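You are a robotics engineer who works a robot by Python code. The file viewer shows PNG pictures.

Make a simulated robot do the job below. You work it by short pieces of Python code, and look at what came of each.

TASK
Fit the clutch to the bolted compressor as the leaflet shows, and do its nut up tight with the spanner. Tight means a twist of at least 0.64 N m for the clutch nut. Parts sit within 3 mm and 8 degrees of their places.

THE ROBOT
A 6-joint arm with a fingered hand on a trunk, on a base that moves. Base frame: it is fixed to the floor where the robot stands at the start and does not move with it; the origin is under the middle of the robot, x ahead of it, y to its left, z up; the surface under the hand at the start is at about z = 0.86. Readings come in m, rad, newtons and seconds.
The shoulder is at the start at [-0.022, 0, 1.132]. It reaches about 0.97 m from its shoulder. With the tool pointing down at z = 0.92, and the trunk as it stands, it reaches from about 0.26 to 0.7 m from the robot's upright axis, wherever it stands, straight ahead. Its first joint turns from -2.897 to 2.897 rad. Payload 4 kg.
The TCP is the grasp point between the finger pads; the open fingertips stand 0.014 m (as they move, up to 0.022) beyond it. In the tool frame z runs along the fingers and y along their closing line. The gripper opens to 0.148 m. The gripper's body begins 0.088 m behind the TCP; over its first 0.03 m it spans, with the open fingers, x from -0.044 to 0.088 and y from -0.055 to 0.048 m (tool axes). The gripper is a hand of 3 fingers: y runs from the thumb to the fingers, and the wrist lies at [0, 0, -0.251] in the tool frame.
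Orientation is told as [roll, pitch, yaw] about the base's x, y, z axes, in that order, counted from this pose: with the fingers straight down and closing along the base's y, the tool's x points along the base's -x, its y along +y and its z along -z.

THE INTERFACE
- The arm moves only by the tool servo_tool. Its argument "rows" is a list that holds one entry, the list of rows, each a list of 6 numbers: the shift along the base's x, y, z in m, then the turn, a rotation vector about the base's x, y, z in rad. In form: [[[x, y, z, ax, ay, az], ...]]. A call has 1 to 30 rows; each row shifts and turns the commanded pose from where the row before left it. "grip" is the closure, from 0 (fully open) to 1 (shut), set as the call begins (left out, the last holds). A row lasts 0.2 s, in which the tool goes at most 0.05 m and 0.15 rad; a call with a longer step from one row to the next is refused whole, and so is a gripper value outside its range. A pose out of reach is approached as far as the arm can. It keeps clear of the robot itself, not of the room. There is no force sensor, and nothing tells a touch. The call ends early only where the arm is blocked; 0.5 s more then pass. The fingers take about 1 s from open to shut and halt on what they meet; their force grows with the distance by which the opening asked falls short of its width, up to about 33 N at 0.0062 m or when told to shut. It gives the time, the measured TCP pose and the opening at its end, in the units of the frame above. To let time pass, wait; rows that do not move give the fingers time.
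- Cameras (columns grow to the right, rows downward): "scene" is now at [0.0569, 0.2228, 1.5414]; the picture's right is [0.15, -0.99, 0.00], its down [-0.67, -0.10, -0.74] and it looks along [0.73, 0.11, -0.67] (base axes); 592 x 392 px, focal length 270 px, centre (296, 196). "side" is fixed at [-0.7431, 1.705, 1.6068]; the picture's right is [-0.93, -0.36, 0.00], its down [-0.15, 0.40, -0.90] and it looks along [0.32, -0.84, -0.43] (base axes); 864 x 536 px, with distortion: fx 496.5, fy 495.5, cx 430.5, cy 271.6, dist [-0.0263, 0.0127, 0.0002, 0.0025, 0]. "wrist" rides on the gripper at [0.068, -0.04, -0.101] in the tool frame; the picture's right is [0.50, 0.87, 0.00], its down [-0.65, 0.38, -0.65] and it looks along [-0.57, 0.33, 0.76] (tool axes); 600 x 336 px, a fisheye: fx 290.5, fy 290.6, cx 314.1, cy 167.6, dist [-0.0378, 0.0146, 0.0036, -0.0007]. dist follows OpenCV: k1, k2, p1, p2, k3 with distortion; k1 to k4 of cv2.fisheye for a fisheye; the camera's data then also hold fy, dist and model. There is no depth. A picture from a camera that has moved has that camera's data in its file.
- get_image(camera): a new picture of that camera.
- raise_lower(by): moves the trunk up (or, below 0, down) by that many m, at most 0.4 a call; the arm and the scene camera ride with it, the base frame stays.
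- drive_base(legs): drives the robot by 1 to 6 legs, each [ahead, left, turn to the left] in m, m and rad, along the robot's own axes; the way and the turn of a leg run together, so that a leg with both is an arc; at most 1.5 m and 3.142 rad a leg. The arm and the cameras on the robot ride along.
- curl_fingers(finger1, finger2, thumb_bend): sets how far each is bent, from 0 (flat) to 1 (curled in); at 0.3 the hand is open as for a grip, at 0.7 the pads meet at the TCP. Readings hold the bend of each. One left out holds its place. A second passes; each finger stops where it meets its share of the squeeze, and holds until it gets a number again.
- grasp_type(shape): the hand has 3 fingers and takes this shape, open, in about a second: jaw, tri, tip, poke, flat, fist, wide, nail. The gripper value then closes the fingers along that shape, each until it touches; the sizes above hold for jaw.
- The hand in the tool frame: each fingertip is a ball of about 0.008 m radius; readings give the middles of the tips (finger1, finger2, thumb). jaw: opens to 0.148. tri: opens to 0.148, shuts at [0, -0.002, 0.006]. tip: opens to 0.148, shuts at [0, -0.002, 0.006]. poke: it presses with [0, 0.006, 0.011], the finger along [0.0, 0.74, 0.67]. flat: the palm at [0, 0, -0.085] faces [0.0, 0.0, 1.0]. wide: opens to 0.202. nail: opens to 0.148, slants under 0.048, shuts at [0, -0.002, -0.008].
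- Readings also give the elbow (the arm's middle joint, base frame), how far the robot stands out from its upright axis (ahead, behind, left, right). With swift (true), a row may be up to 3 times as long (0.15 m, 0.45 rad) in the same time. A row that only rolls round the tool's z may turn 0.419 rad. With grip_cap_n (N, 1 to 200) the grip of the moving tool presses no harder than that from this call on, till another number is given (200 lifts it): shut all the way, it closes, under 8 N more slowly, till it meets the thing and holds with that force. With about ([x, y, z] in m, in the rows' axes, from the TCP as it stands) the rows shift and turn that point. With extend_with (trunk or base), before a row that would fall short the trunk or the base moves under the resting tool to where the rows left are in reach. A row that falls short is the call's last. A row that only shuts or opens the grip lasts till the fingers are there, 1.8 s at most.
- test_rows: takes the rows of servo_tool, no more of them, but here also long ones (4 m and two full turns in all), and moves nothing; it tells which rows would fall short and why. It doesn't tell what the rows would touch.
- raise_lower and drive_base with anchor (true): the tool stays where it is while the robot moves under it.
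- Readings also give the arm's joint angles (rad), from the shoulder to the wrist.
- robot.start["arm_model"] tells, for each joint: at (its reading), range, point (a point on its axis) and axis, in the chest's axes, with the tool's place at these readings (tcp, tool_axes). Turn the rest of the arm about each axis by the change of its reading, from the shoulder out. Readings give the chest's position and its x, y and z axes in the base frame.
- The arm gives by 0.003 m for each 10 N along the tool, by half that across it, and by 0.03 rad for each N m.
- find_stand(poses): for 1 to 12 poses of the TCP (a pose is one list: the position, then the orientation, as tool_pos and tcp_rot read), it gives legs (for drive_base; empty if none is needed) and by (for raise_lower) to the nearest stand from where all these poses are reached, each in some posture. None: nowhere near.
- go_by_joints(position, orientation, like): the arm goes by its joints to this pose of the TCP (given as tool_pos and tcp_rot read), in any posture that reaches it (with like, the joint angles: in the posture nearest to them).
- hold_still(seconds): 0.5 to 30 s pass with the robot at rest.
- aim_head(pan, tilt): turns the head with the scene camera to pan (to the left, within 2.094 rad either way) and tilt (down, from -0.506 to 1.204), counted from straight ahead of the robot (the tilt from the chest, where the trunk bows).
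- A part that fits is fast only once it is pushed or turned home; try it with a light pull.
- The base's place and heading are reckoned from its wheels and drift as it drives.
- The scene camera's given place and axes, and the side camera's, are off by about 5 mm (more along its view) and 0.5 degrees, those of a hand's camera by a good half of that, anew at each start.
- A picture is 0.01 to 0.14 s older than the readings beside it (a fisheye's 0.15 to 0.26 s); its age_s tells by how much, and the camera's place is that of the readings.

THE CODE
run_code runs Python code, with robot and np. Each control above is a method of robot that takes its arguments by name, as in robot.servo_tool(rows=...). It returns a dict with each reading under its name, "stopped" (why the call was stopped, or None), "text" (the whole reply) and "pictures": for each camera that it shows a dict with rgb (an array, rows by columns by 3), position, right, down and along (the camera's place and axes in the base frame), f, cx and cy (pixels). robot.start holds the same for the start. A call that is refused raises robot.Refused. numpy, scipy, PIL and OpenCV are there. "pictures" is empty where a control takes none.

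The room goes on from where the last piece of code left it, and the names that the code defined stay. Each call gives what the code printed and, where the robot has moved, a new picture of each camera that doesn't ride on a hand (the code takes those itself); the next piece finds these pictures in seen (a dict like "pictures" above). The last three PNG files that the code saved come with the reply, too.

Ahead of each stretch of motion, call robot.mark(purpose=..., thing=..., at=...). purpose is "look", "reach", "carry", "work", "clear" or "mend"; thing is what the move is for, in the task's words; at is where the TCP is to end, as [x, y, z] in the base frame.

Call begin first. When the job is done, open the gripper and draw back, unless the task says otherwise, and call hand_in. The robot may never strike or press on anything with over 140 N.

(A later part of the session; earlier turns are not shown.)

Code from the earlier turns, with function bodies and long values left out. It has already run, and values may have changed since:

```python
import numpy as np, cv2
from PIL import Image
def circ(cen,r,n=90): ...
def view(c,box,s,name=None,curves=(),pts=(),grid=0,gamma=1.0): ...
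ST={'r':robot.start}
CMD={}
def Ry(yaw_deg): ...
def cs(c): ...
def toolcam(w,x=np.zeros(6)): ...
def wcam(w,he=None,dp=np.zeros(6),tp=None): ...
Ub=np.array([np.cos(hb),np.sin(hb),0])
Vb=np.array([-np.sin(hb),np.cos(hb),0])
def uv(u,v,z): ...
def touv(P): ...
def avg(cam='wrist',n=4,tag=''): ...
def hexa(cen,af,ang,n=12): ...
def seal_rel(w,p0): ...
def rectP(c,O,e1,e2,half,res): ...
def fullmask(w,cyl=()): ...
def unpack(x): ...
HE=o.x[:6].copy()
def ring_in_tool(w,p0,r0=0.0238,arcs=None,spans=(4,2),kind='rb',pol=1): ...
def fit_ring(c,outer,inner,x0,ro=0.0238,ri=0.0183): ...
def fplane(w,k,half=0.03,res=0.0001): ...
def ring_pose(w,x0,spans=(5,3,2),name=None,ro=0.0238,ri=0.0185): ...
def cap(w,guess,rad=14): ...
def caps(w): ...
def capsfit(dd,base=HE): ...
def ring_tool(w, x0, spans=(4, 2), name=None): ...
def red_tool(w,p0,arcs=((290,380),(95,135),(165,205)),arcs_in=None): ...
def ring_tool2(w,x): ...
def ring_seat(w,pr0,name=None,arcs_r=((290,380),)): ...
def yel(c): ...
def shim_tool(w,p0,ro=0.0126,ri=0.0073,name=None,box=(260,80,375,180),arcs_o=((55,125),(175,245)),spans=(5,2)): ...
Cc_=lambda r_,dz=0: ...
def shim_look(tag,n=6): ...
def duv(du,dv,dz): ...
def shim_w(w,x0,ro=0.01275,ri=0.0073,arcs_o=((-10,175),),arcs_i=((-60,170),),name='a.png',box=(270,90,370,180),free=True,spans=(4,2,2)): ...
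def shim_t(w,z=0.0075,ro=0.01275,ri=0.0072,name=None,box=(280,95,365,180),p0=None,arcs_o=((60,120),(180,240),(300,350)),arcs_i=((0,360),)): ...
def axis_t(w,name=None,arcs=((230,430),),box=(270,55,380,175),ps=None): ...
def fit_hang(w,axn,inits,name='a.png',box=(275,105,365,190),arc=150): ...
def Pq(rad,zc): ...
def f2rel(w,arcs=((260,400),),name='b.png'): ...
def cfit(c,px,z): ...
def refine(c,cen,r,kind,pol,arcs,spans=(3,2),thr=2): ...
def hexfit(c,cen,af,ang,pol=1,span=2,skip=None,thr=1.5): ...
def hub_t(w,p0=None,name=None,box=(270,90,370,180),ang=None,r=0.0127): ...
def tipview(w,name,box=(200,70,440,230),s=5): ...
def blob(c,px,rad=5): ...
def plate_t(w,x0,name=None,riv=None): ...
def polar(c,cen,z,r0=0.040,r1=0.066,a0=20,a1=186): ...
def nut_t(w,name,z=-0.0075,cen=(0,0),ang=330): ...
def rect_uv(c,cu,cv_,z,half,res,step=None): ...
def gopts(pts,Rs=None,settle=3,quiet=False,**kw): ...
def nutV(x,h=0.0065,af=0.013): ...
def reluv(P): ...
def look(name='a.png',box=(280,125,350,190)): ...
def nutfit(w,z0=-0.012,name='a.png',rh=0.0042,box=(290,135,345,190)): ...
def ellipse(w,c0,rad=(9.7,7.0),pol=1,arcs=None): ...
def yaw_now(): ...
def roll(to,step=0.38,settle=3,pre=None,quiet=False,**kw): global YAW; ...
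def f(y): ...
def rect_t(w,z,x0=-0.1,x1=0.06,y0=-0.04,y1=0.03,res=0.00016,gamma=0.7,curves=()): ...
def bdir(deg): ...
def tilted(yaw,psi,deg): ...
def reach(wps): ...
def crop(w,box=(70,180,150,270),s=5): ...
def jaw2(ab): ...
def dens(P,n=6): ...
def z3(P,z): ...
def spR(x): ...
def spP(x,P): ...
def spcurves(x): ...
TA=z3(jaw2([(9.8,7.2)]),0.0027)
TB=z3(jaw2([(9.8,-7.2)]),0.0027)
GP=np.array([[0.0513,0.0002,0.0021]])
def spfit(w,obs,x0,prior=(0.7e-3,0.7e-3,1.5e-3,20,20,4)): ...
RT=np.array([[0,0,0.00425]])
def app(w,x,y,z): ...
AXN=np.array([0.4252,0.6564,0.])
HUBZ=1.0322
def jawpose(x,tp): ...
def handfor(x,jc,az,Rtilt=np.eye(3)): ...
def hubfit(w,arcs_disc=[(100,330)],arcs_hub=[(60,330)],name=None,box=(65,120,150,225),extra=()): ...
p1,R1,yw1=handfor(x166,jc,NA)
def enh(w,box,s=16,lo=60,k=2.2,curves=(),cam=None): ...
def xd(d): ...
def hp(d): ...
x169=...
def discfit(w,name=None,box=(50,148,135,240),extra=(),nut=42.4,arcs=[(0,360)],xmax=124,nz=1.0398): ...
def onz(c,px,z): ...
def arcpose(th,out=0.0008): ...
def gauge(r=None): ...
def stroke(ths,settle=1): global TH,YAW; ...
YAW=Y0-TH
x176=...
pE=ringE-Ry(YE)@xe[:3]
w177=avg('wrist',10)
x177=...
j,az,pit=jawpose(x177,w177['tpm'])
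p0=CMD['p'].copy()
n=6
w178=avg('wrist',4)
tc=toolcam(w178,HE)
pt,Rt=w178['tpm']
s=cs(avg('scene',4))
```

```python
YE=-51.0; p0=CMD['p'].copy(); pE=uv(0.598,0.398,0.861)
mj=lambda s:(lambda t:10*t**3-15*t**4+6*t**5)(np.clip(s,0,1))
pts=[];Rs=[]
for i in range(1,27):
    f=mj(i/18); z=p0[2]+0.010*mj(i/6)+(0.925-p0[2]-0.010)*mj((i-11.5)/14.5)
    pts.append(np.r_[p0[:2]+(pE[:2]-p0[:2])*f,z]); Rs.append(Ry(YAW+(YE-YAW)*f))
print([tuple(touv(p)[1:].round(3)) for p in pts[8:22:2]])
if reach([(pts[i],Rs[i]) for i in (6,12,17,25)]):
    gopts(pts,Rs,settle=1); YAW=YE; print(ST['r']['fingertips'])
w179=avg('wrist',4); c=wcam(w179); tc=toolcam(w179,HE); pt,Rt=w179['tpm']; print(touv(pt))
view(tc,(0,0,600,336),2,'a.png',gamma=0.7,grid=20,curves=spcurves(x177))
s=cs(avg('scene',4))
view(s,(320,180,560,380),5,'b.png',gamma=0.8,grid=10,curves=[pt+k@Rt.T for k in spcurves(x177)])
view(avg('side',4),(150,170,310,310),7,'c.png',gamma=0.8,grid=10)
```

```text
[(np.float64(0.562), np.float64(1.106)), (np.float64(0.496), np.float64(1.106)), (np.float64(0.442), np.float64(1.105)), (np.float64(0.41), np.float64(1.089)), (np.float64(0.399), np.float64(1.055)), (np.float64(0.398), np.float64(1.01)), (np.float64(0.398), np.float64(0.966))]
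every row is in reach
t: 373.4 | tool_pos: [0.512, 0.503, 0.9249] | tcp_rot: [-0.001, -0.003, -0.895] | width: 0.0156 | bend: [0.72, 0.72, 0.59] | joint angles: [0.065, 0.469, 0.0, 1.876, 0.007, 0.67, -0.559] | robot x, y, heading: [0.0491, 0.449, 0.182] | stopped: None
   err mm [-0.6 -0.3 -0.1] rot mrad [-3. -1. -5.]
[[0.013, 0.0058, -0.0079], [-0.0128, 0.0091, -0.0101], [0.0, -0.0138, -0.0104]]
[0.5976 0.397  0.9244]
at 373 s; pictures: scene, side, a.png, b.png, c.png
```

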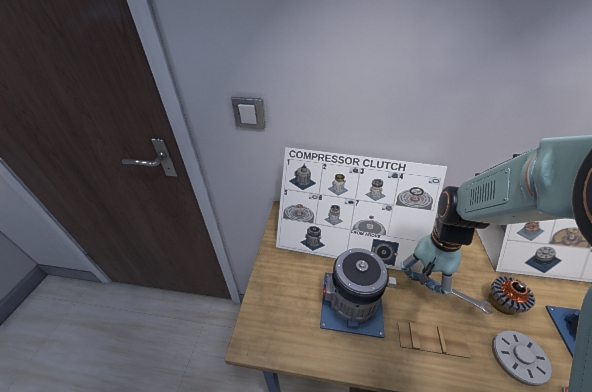

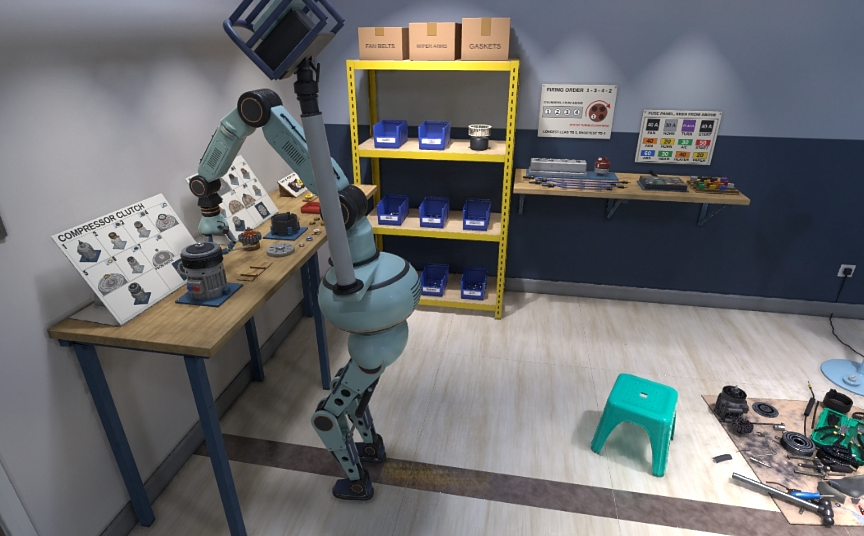

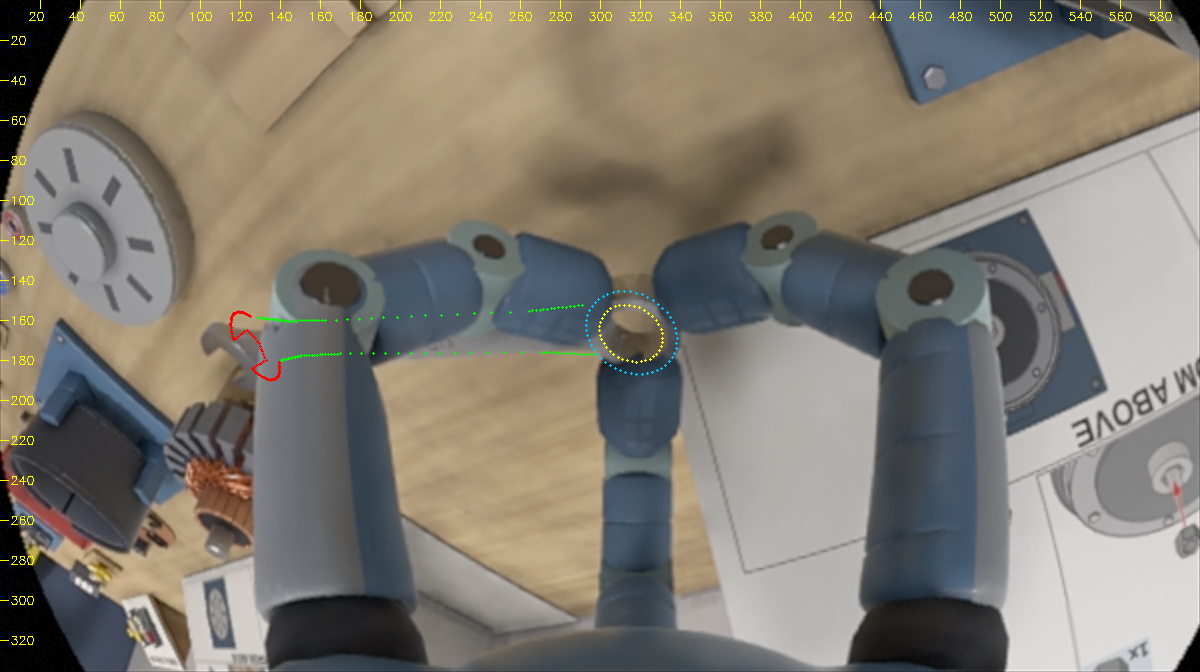

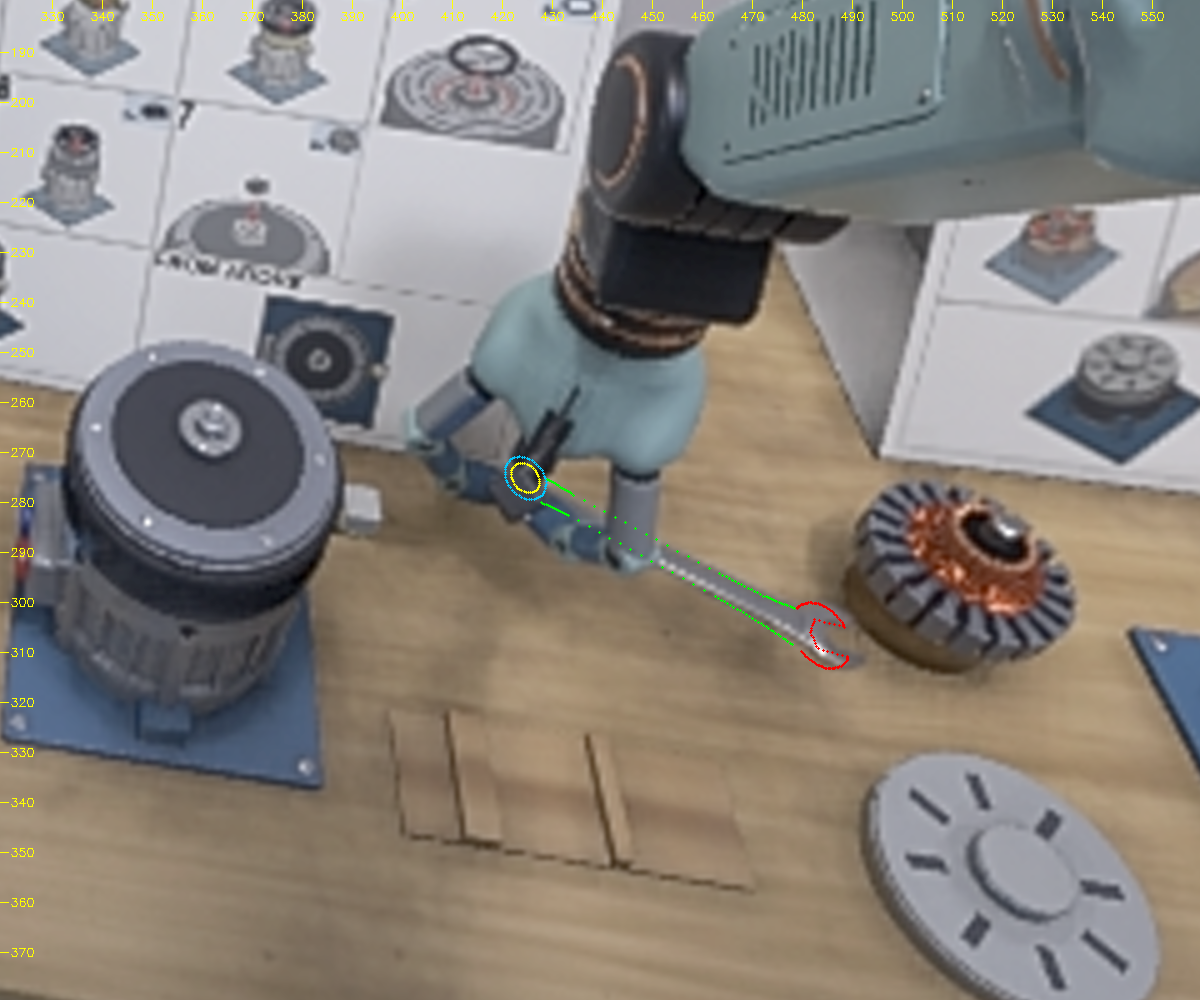

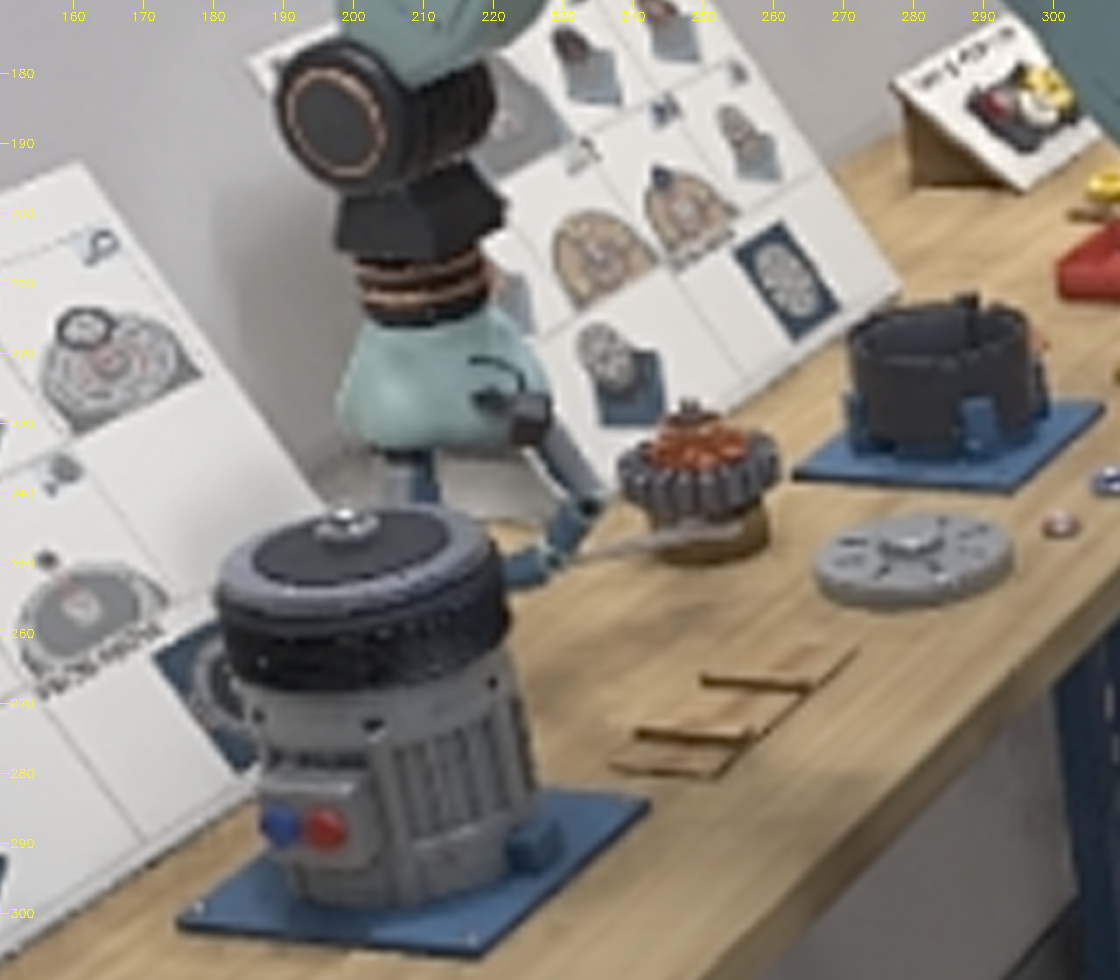

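```python
p0=CMD['p'].copy(); pE=uv(0.593,0.400,0.8612); n=12
robot.mark(purpose='carry',thing='spanner',at=[float(a) for a in pE])
pts=[np.r_[p0[:2]+(pE[:2]-p0[:2])*mj(i/5),p0[2]+(pE[2]-p0[2])*mj(i/n)] for i in range(1,n+1)]
gopts(pts,settle=2); print(ST['r']['fingertips'])
w180=avg('wrist',4); c=wcam(w180); tc=toolcam(w180,HE); pt,Rt=w180['tpm']; print(touv(pt))
view(tc,(0,0,600,336),2,'a.png',gamma=0.7,grid=20,curves=spcurves(x169))
s=cs(avg('scene',4))
view(s,(320,180,560,380),5,'b.png',gamma=0.8,grid=10)
view(tc,(270,120,360,210),10,'c.png',gamma=0.7,grid=5,curves=spcurves(x169))
```

```text
t: 376.3 | tool_pos: [0.5074, 0.5037, 0.8601] | tcp_rot: [-0.002, -0.008, -0.895] | width: 0.0168 | bend: [0.71, 0.72, 0.59] | joint angles: [0.058, 0.588, 0.0, 1.899, 0.0, 0.529, -0.546] | robot x, y, heading: [0.0491, 0.449, 0.182] | stopped: None
   err mm [ 0.1 -0.6 -1.1] rot mrad [-7. -3. -5.]
[[0.0145, 0.0067, -0.0073], [-0.0128, 0.0091, -0.0101], [0.0004, -0.0157, -0.0102]]
[0.5924 0.3995 0.8605]
at 376 s; pictures: scene, side, a.png, b.png, c.png
```

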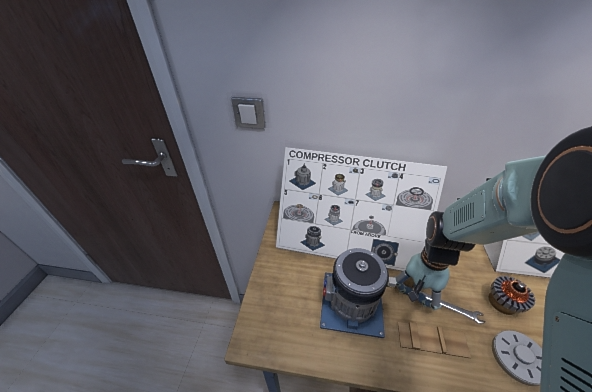

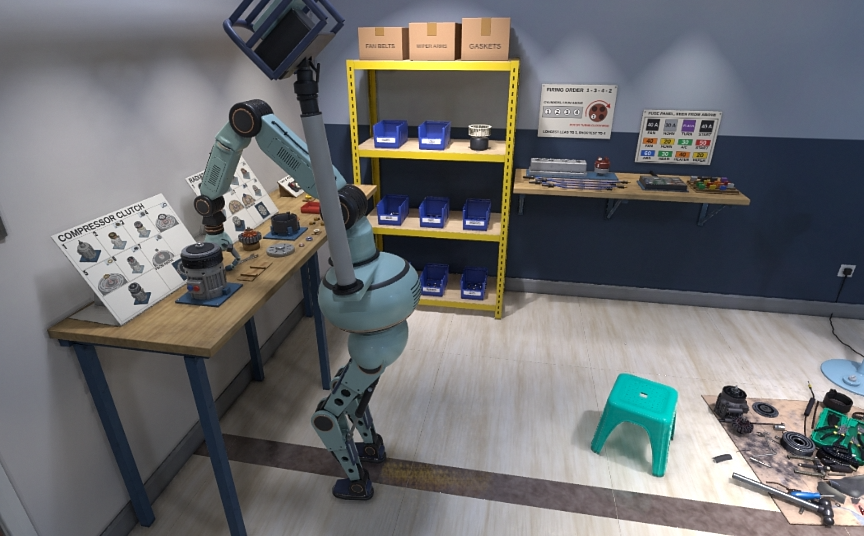

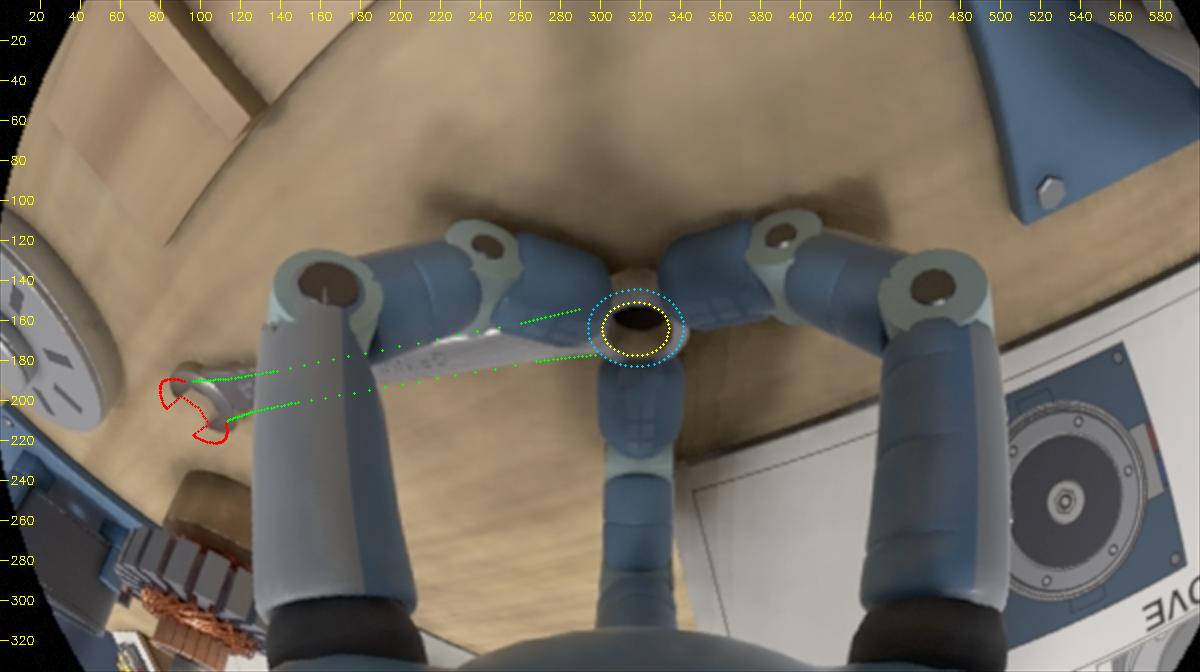

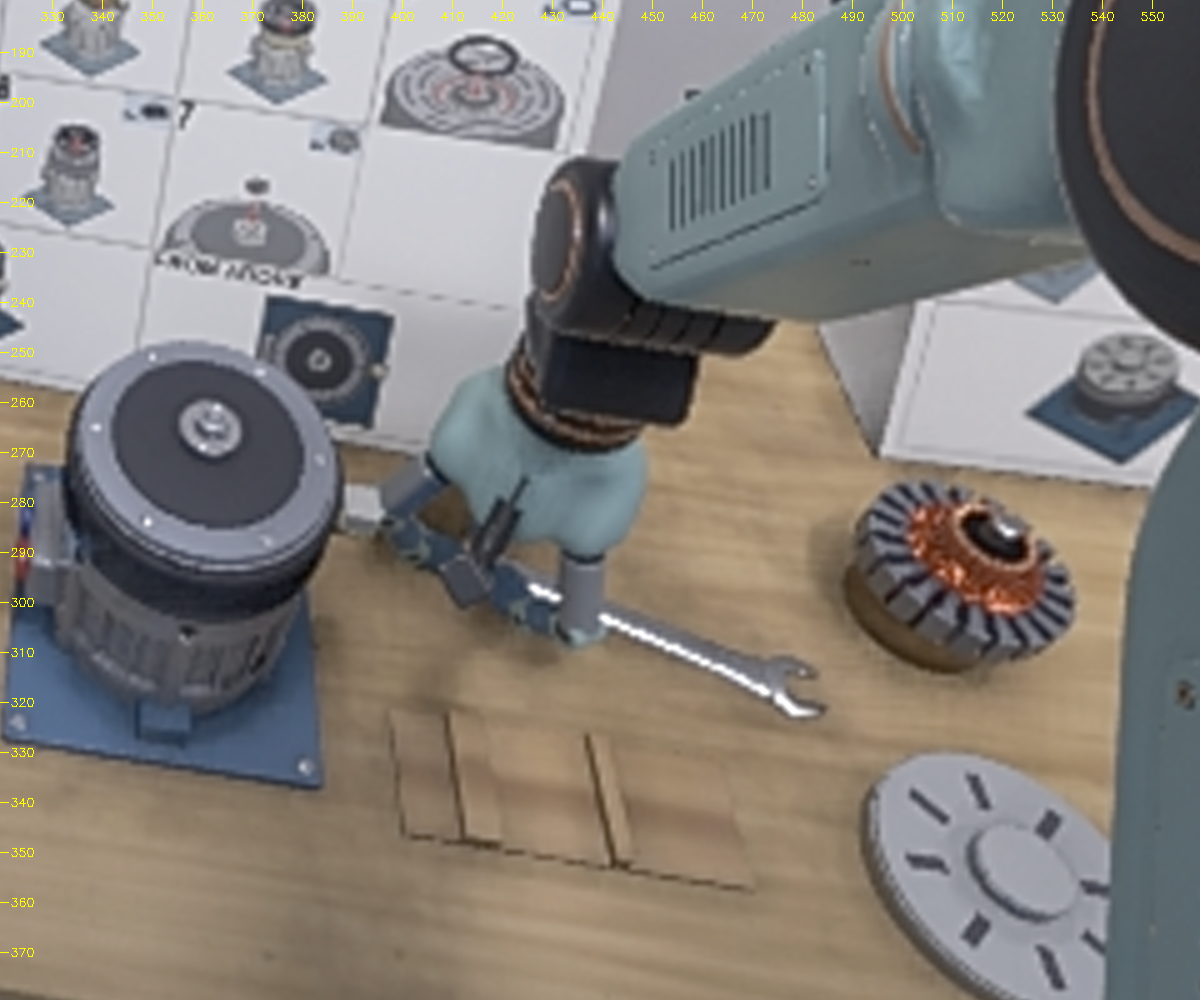

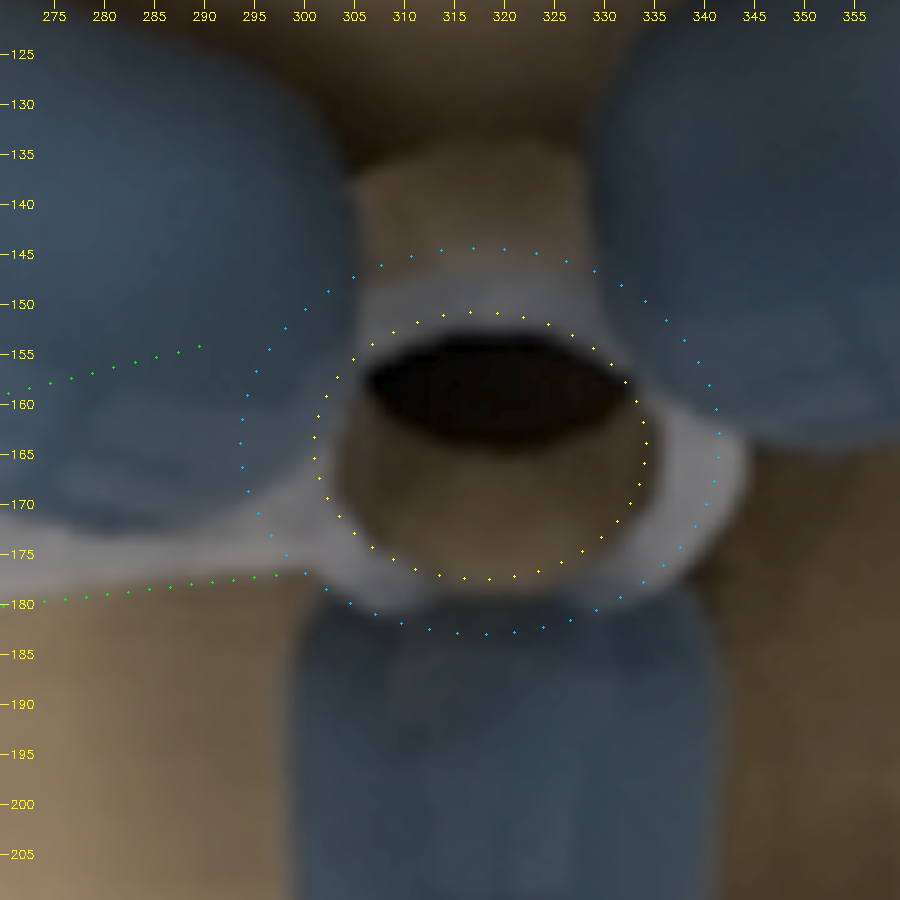

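```python
p0=CMD['p'].copy(); pF=uv(0.50,0.35,1.08)
robot.mark(purpose='clear',thing='spanner',at=[float(a) for a in pF])
print(reach([(p0+[0,0,0.1],CMD['R']),(pF,CMD['R'])]))
gopts([p0,p0,p0,p0+[0,0,0.002],p0+[0,0,0.008],p0+[0,0,0.02],p0+duv((-2,-1,0))*0+[0,0,0.04],p0+[0,0,0.065]-Ub*0.003,p0+[0,0,0.092]-Ub*0.01-Vb*0.004],settle=0,grip=0.79)
p1=CMD['p'].copy(); n=7
gopts([p1+(pF-p1)*np.sin(np.pi/2*(i+1)/n) for i in range(n)],settle=3,grip=0.0,grip_cap_n=200)
w181=avg('wrist',6); c=wcam(w181); tc=toolcam(w181,HE)
view(tc,(0,0,600,336),2,'a.png',gamma=0.7,grid=20)
s181=cs(avg('scene',8))
view(s181,(300,180,560,380),4.5,'b.png',gamma=0.8,grid=10)
sd181=avg('side',8); view(sd181,(150,170,310,310),7,'c.png',gamma=0.8,grid=10)
```

```text
every row is in reach
True
Traceback (most recent call last):
  File "code235", line 4, in <module>
    gopts([p0,p0,p0,p0+[0,0,0.002],p0+[0,0,0.008],p0+[0,0,0.02],p0+duv((-2,-1,0))*0+[0,0,0.04],p0+[0,0,0.065]-Ub*0.003,p0+[0,0,0.092]-Ub*0.01-Vb*0.004],settle=0,grip=0.79)
                                                                   ~~~^^^^^^^^^^^
TypeError: duv() missing 2 required positional arguments: 'dv' and 'dz'
at 376 s; pictures: scene, side
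```

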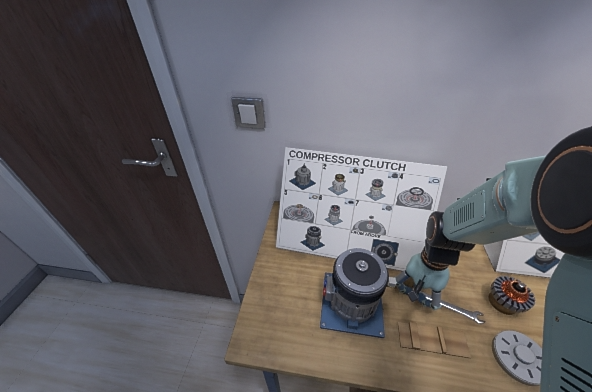

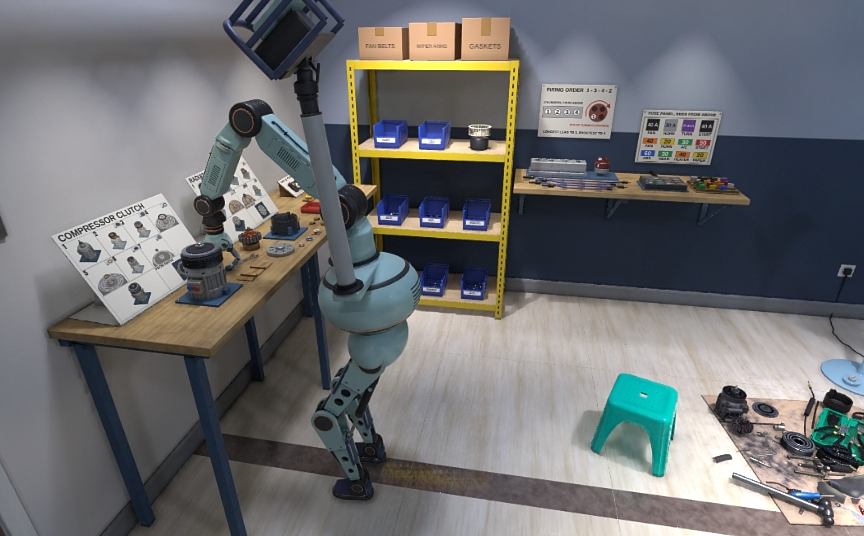

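```python
p0=CMD['p'].copy(); pF=uv(0.50,0.33,1.09)
robot.mark(purpose='clear',thing='spanner',at=[float(a) for a in pF])
up=lambda z,du=0,dv=0:p0+[0,0,z]+Ub*du+Vb*dv
ok=reach([(up(0.12),CMD['R']),(pF,CMD['R'])])
if ok:
    gopts([p0,p0,p0,up(0.002),up(0.008),up(0.02),up(0.04),up(0.065,-0.002,-0.002),up(0.095,-0.008,-0.01),up(0.125,-0.018,-0.022)],settle=0,grip=0.79)
    p1=CMD['p'].copy(); n=7
    gopts([p1+(pF-p1)*np.sin(np.pi/2*(i+1)/n) for i in range(n)],settle=3,grip=0.0)
w181=avg('wrist',6); c=wcam(w181); tc=toolcam(w181,HE)
view(tc,(0,0,600,336),2,'a.png',gamma=0.7,grid=20)
s181=cs(avg('scene',8))
view(s181,(300,180,560,380),4.5,'b.png',gamma=0.8,grid=10)
sd181=avg('side',8); view(sd181,(150,170,310,310),7,'c.png',gamma=0.8,grid=10)
```

```text
every row is in reach
t: 379.4 | tool_pos: [0.4939, 0.4763, 0.9869] | tcp_rot: [-0.001, -0.005, -0.895] | width: 0.0309 | bend: [0.66, 0.66, 0.55] | joint angles: [0.119, 0.316, 0.0, 1.916, 0.014, 0.78, -0.616] | robot x, y, heading: [0.0491, 0.449, 0.182] | stopped: None
   err mm [ 0.2 -3.   0.7] rot mrad [-5. -2. -5.]
t: 381.5 | tool_pos: [0.4297, 0.4178, 1.089] | tcp_rot: [-0.002, -0.005, -0.895] | width: 0.1472 | bend: [0.3, 0.3, 0.3] | joint angles: [0.269, 0.021, 0.0, 2.007, 0.033, 0.99, -0.775] | robot x, y, heading: [0.0491, 0.449, 0.182] | stopped: None
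   err mm [ 0.6 -0.3 -1. ] rot mrad [-5. -2. -5.]
at 382 s; pictures: scene, side, a.png, b.png, c.png
```

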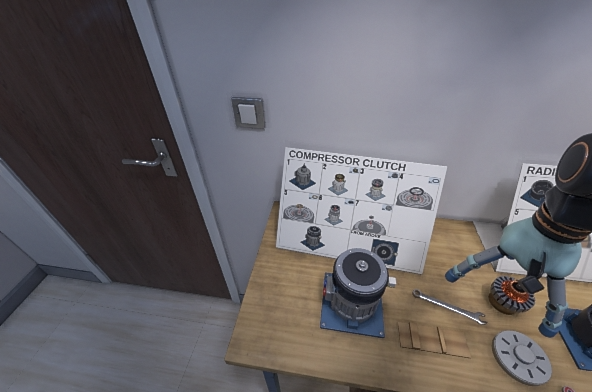

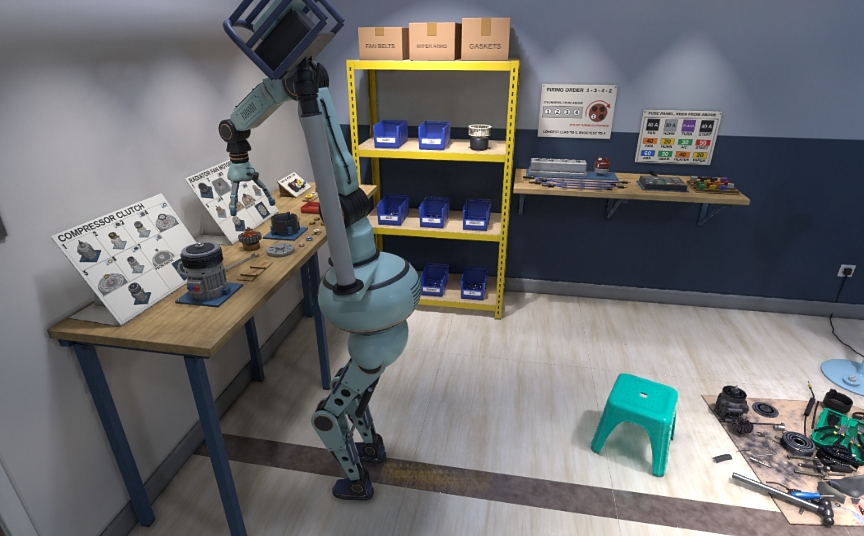

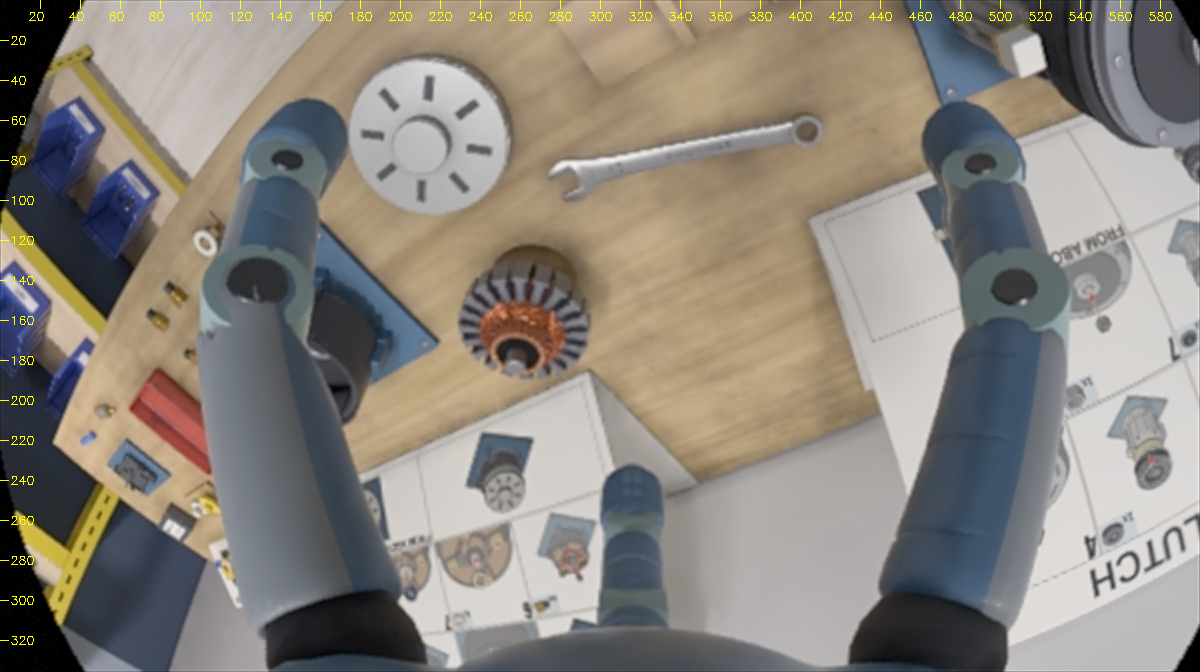

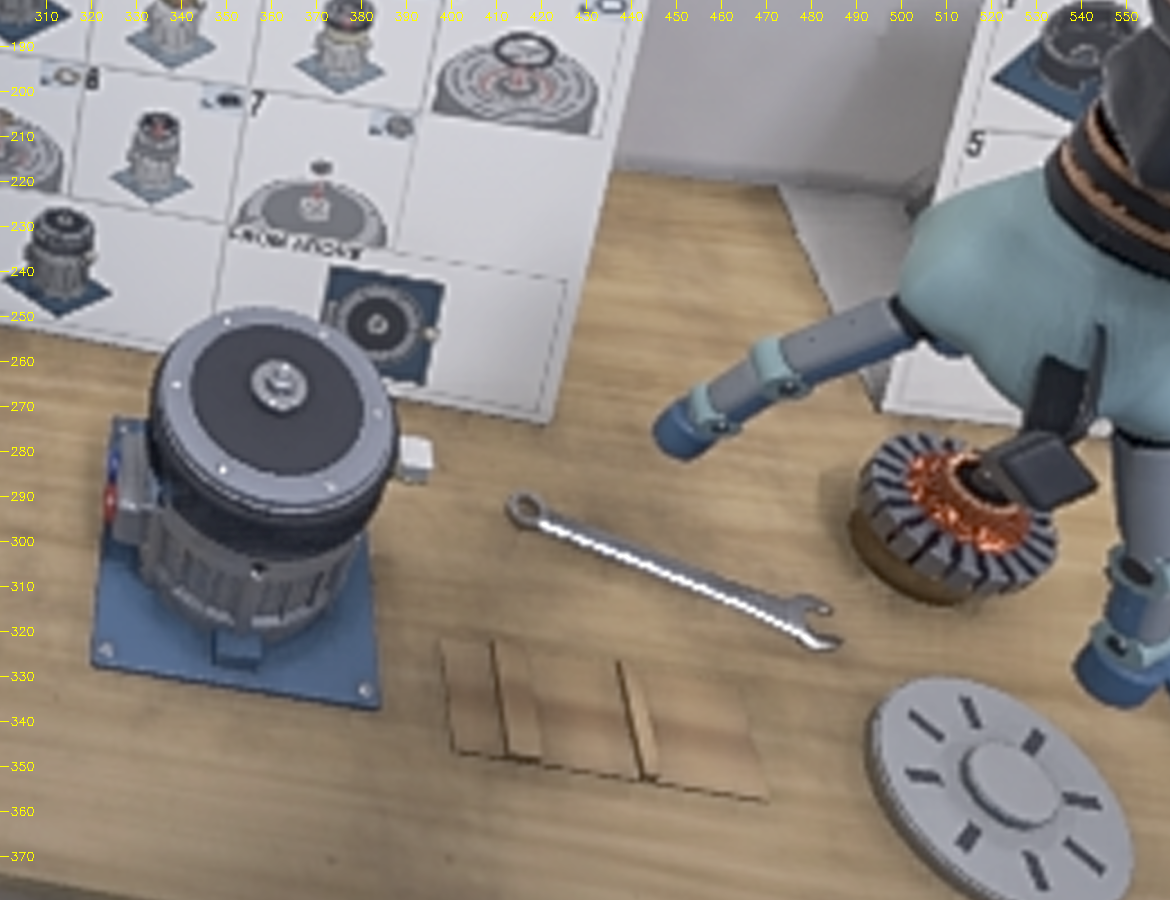

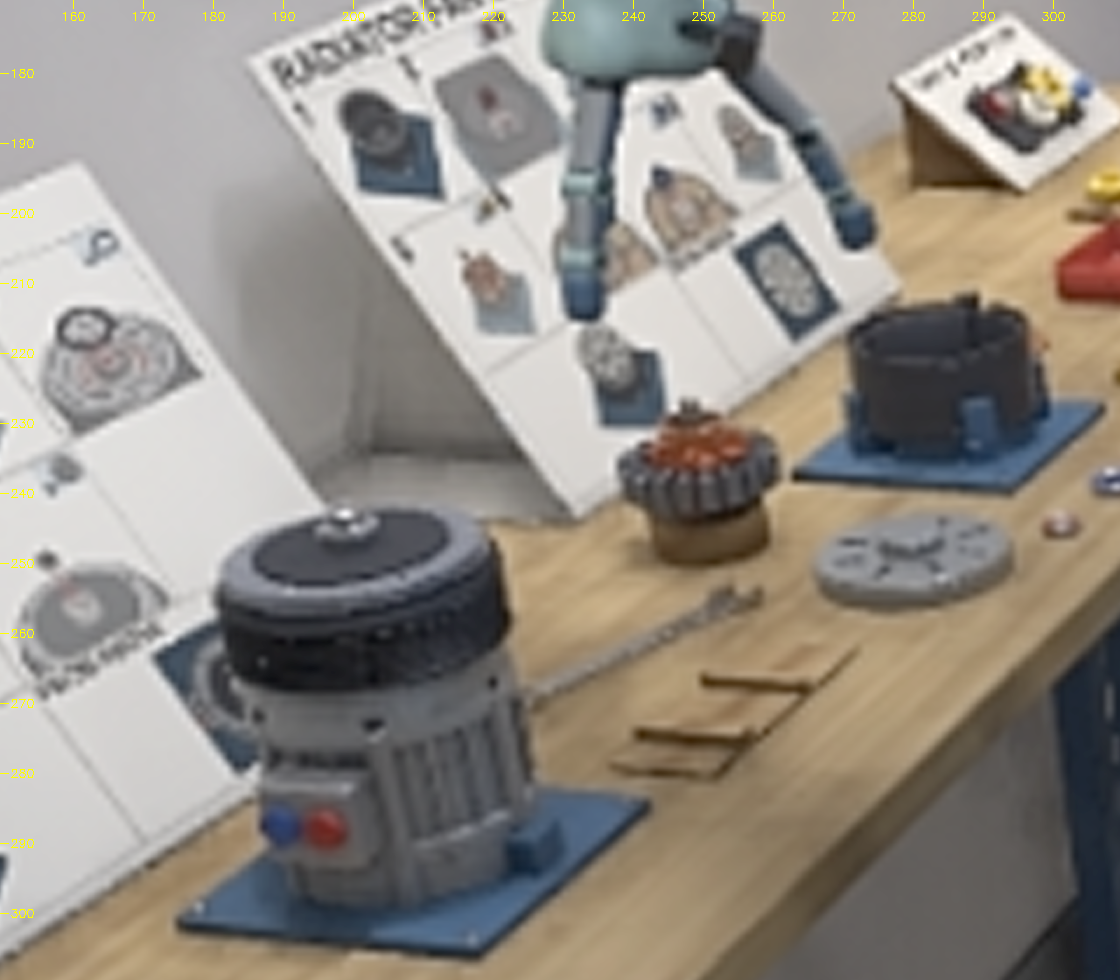

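```python
c=wcam(w181)
a=touv(onz(c,[(403.3,65.6)],0.868)[0]); b=touv(onz(c,[(282.5,90)],0.865)[0]); print('ring',a,'jaw',b,'dir',np.degrees(np.arctan2(a[1]-b[1],a[0]-b[0])))
print('shift ring',np.hypot(a[0]-0.617,a[1]-0.4155),'jaw',np.hypot(b[0]-0.568,b[1]-0.272))
st=robot.start['pictures']['side']
A=view(dict(sd181,rgb=np.array(st['rgb'])),(40,150,380,345),3.4,None,gamma=0.8); B=view(sd181,(40,150,380,345),3.4,None,gamma=0.8)
Image.fromarray(np.vstack([A,B])).save('a.png')
c=wcam(w177)
hbx=hubfit(w177,arcs_disc=[(0,360)],arcs_hub=[(0,360)])
ims=[view(c,(100,148,135,188),16,None,gamma=0.6,curves=[circ(hbx+[0,0,HUBZ],0.0123,50),hexa(hbx+[0,0,HUBZ+h],0.013,42.4-31)]) for h in (0.0065,0.008)]
Image.fromarray(np.hstack(ims)).save('b.png')
view(s181,(325,240,400,300),13,'c.png',gamma=0.8)
```

```text
ring [0.5889 0.3977 0.868 ] jaw [0.543  0.2521 0.865 ] dir 72.50135926894447
shift ring 0.033310345993766685 jaw 0.03193588580033686
hub uv [0.5394 0.5634] dz 0.02 36 38 0.33
at 382 s; pictures: a.png, b.png, c.png
```

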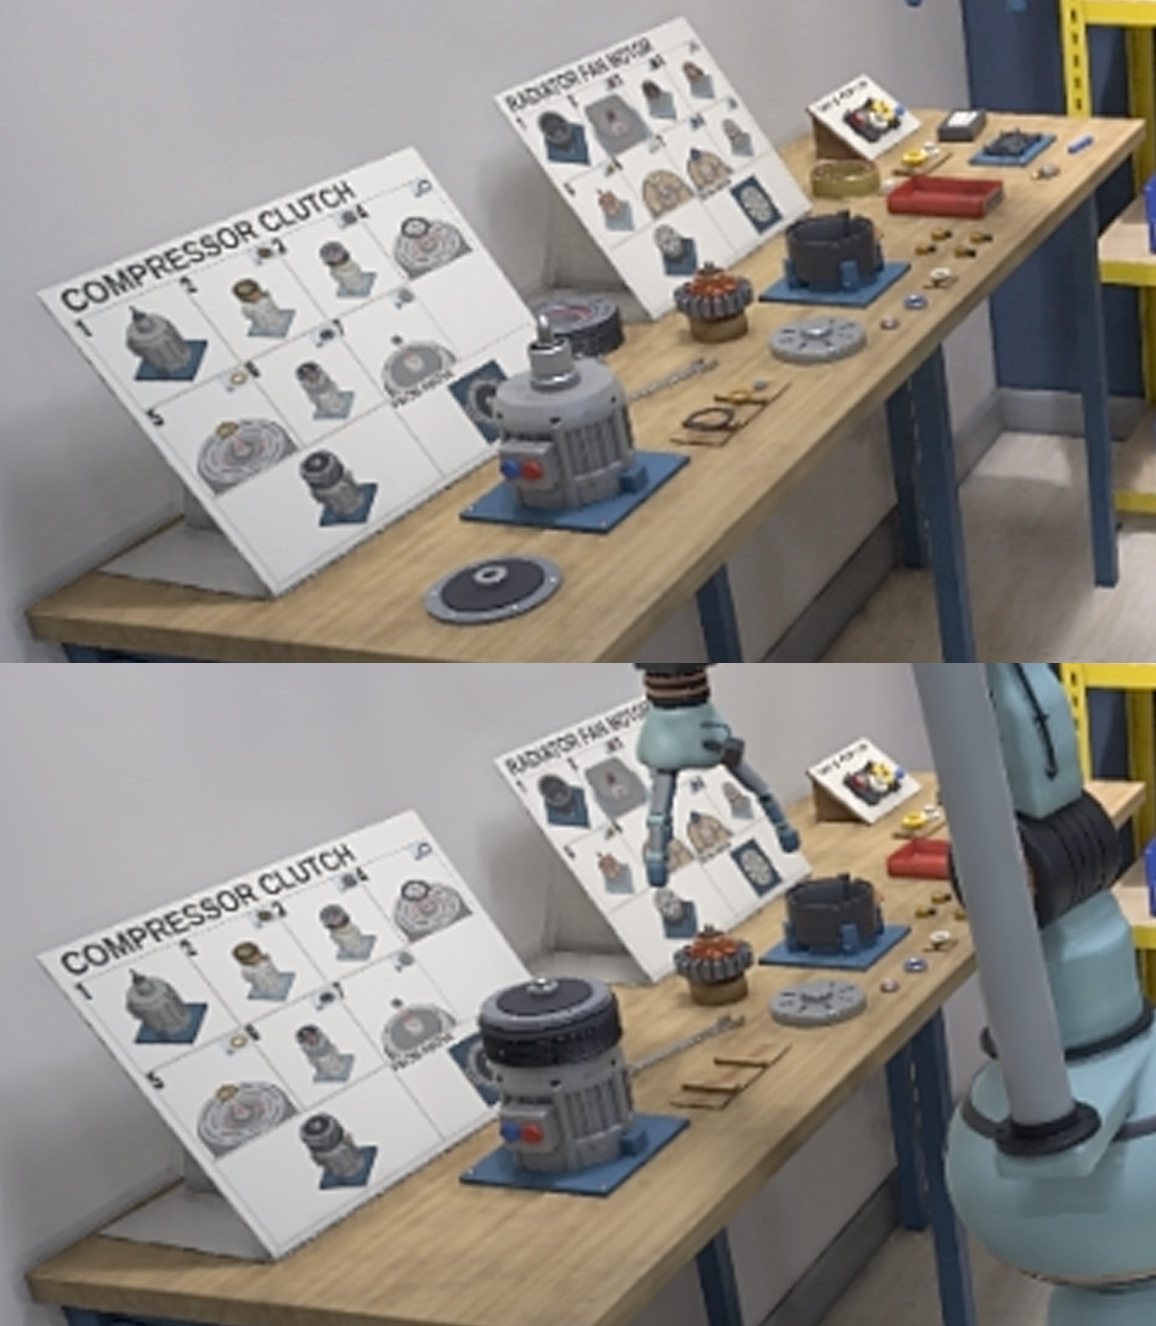

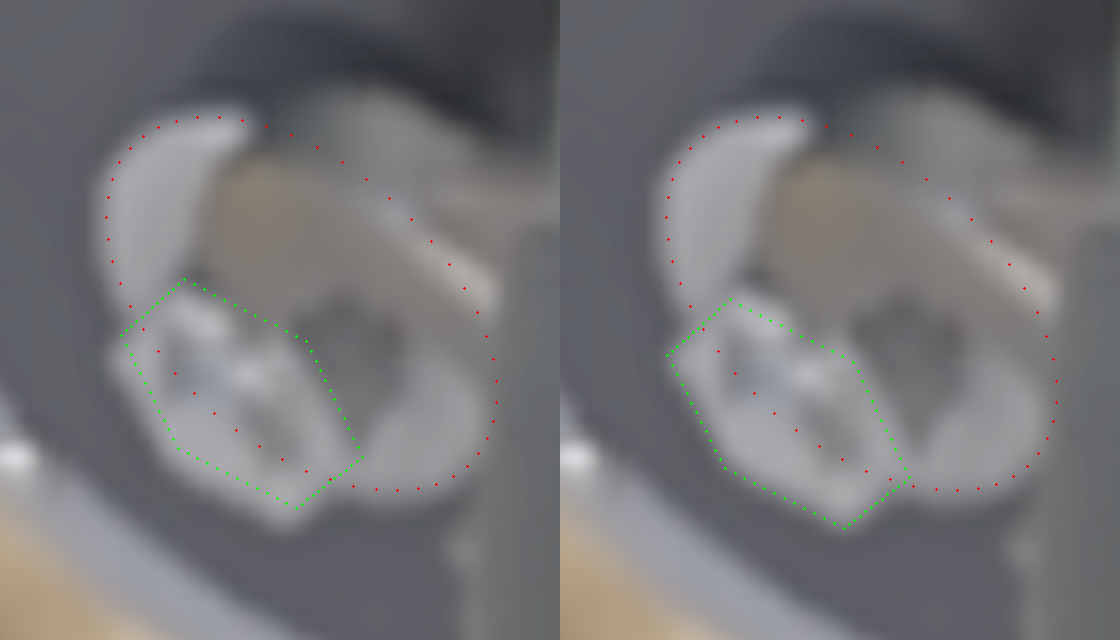

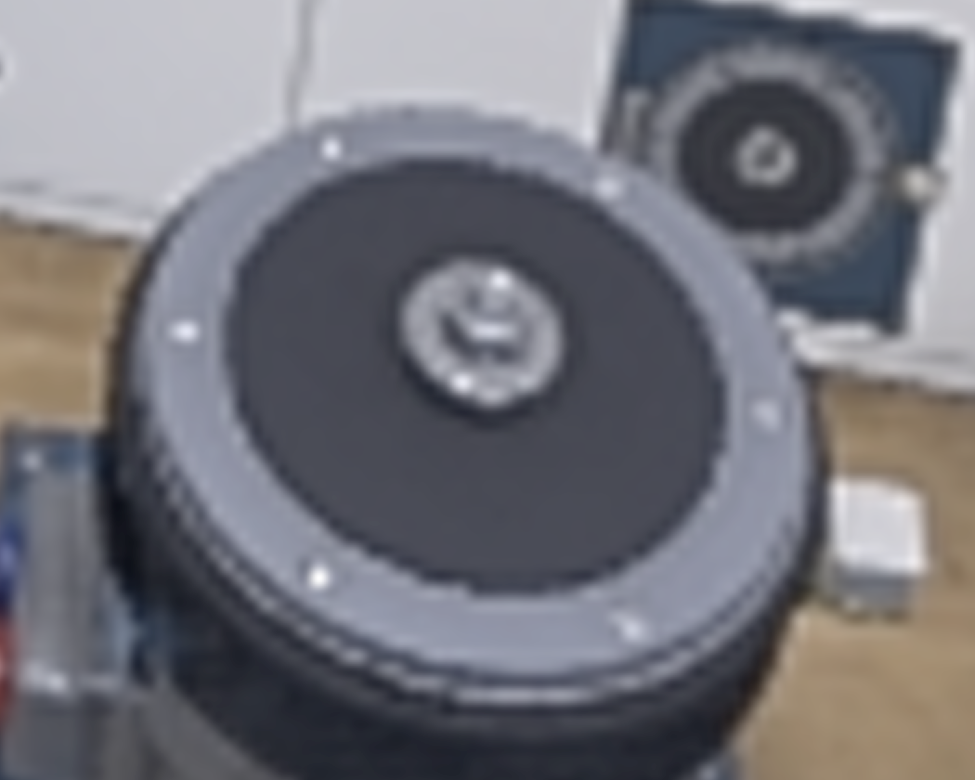

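Request:
hand_in()

```text
Handed in.
```

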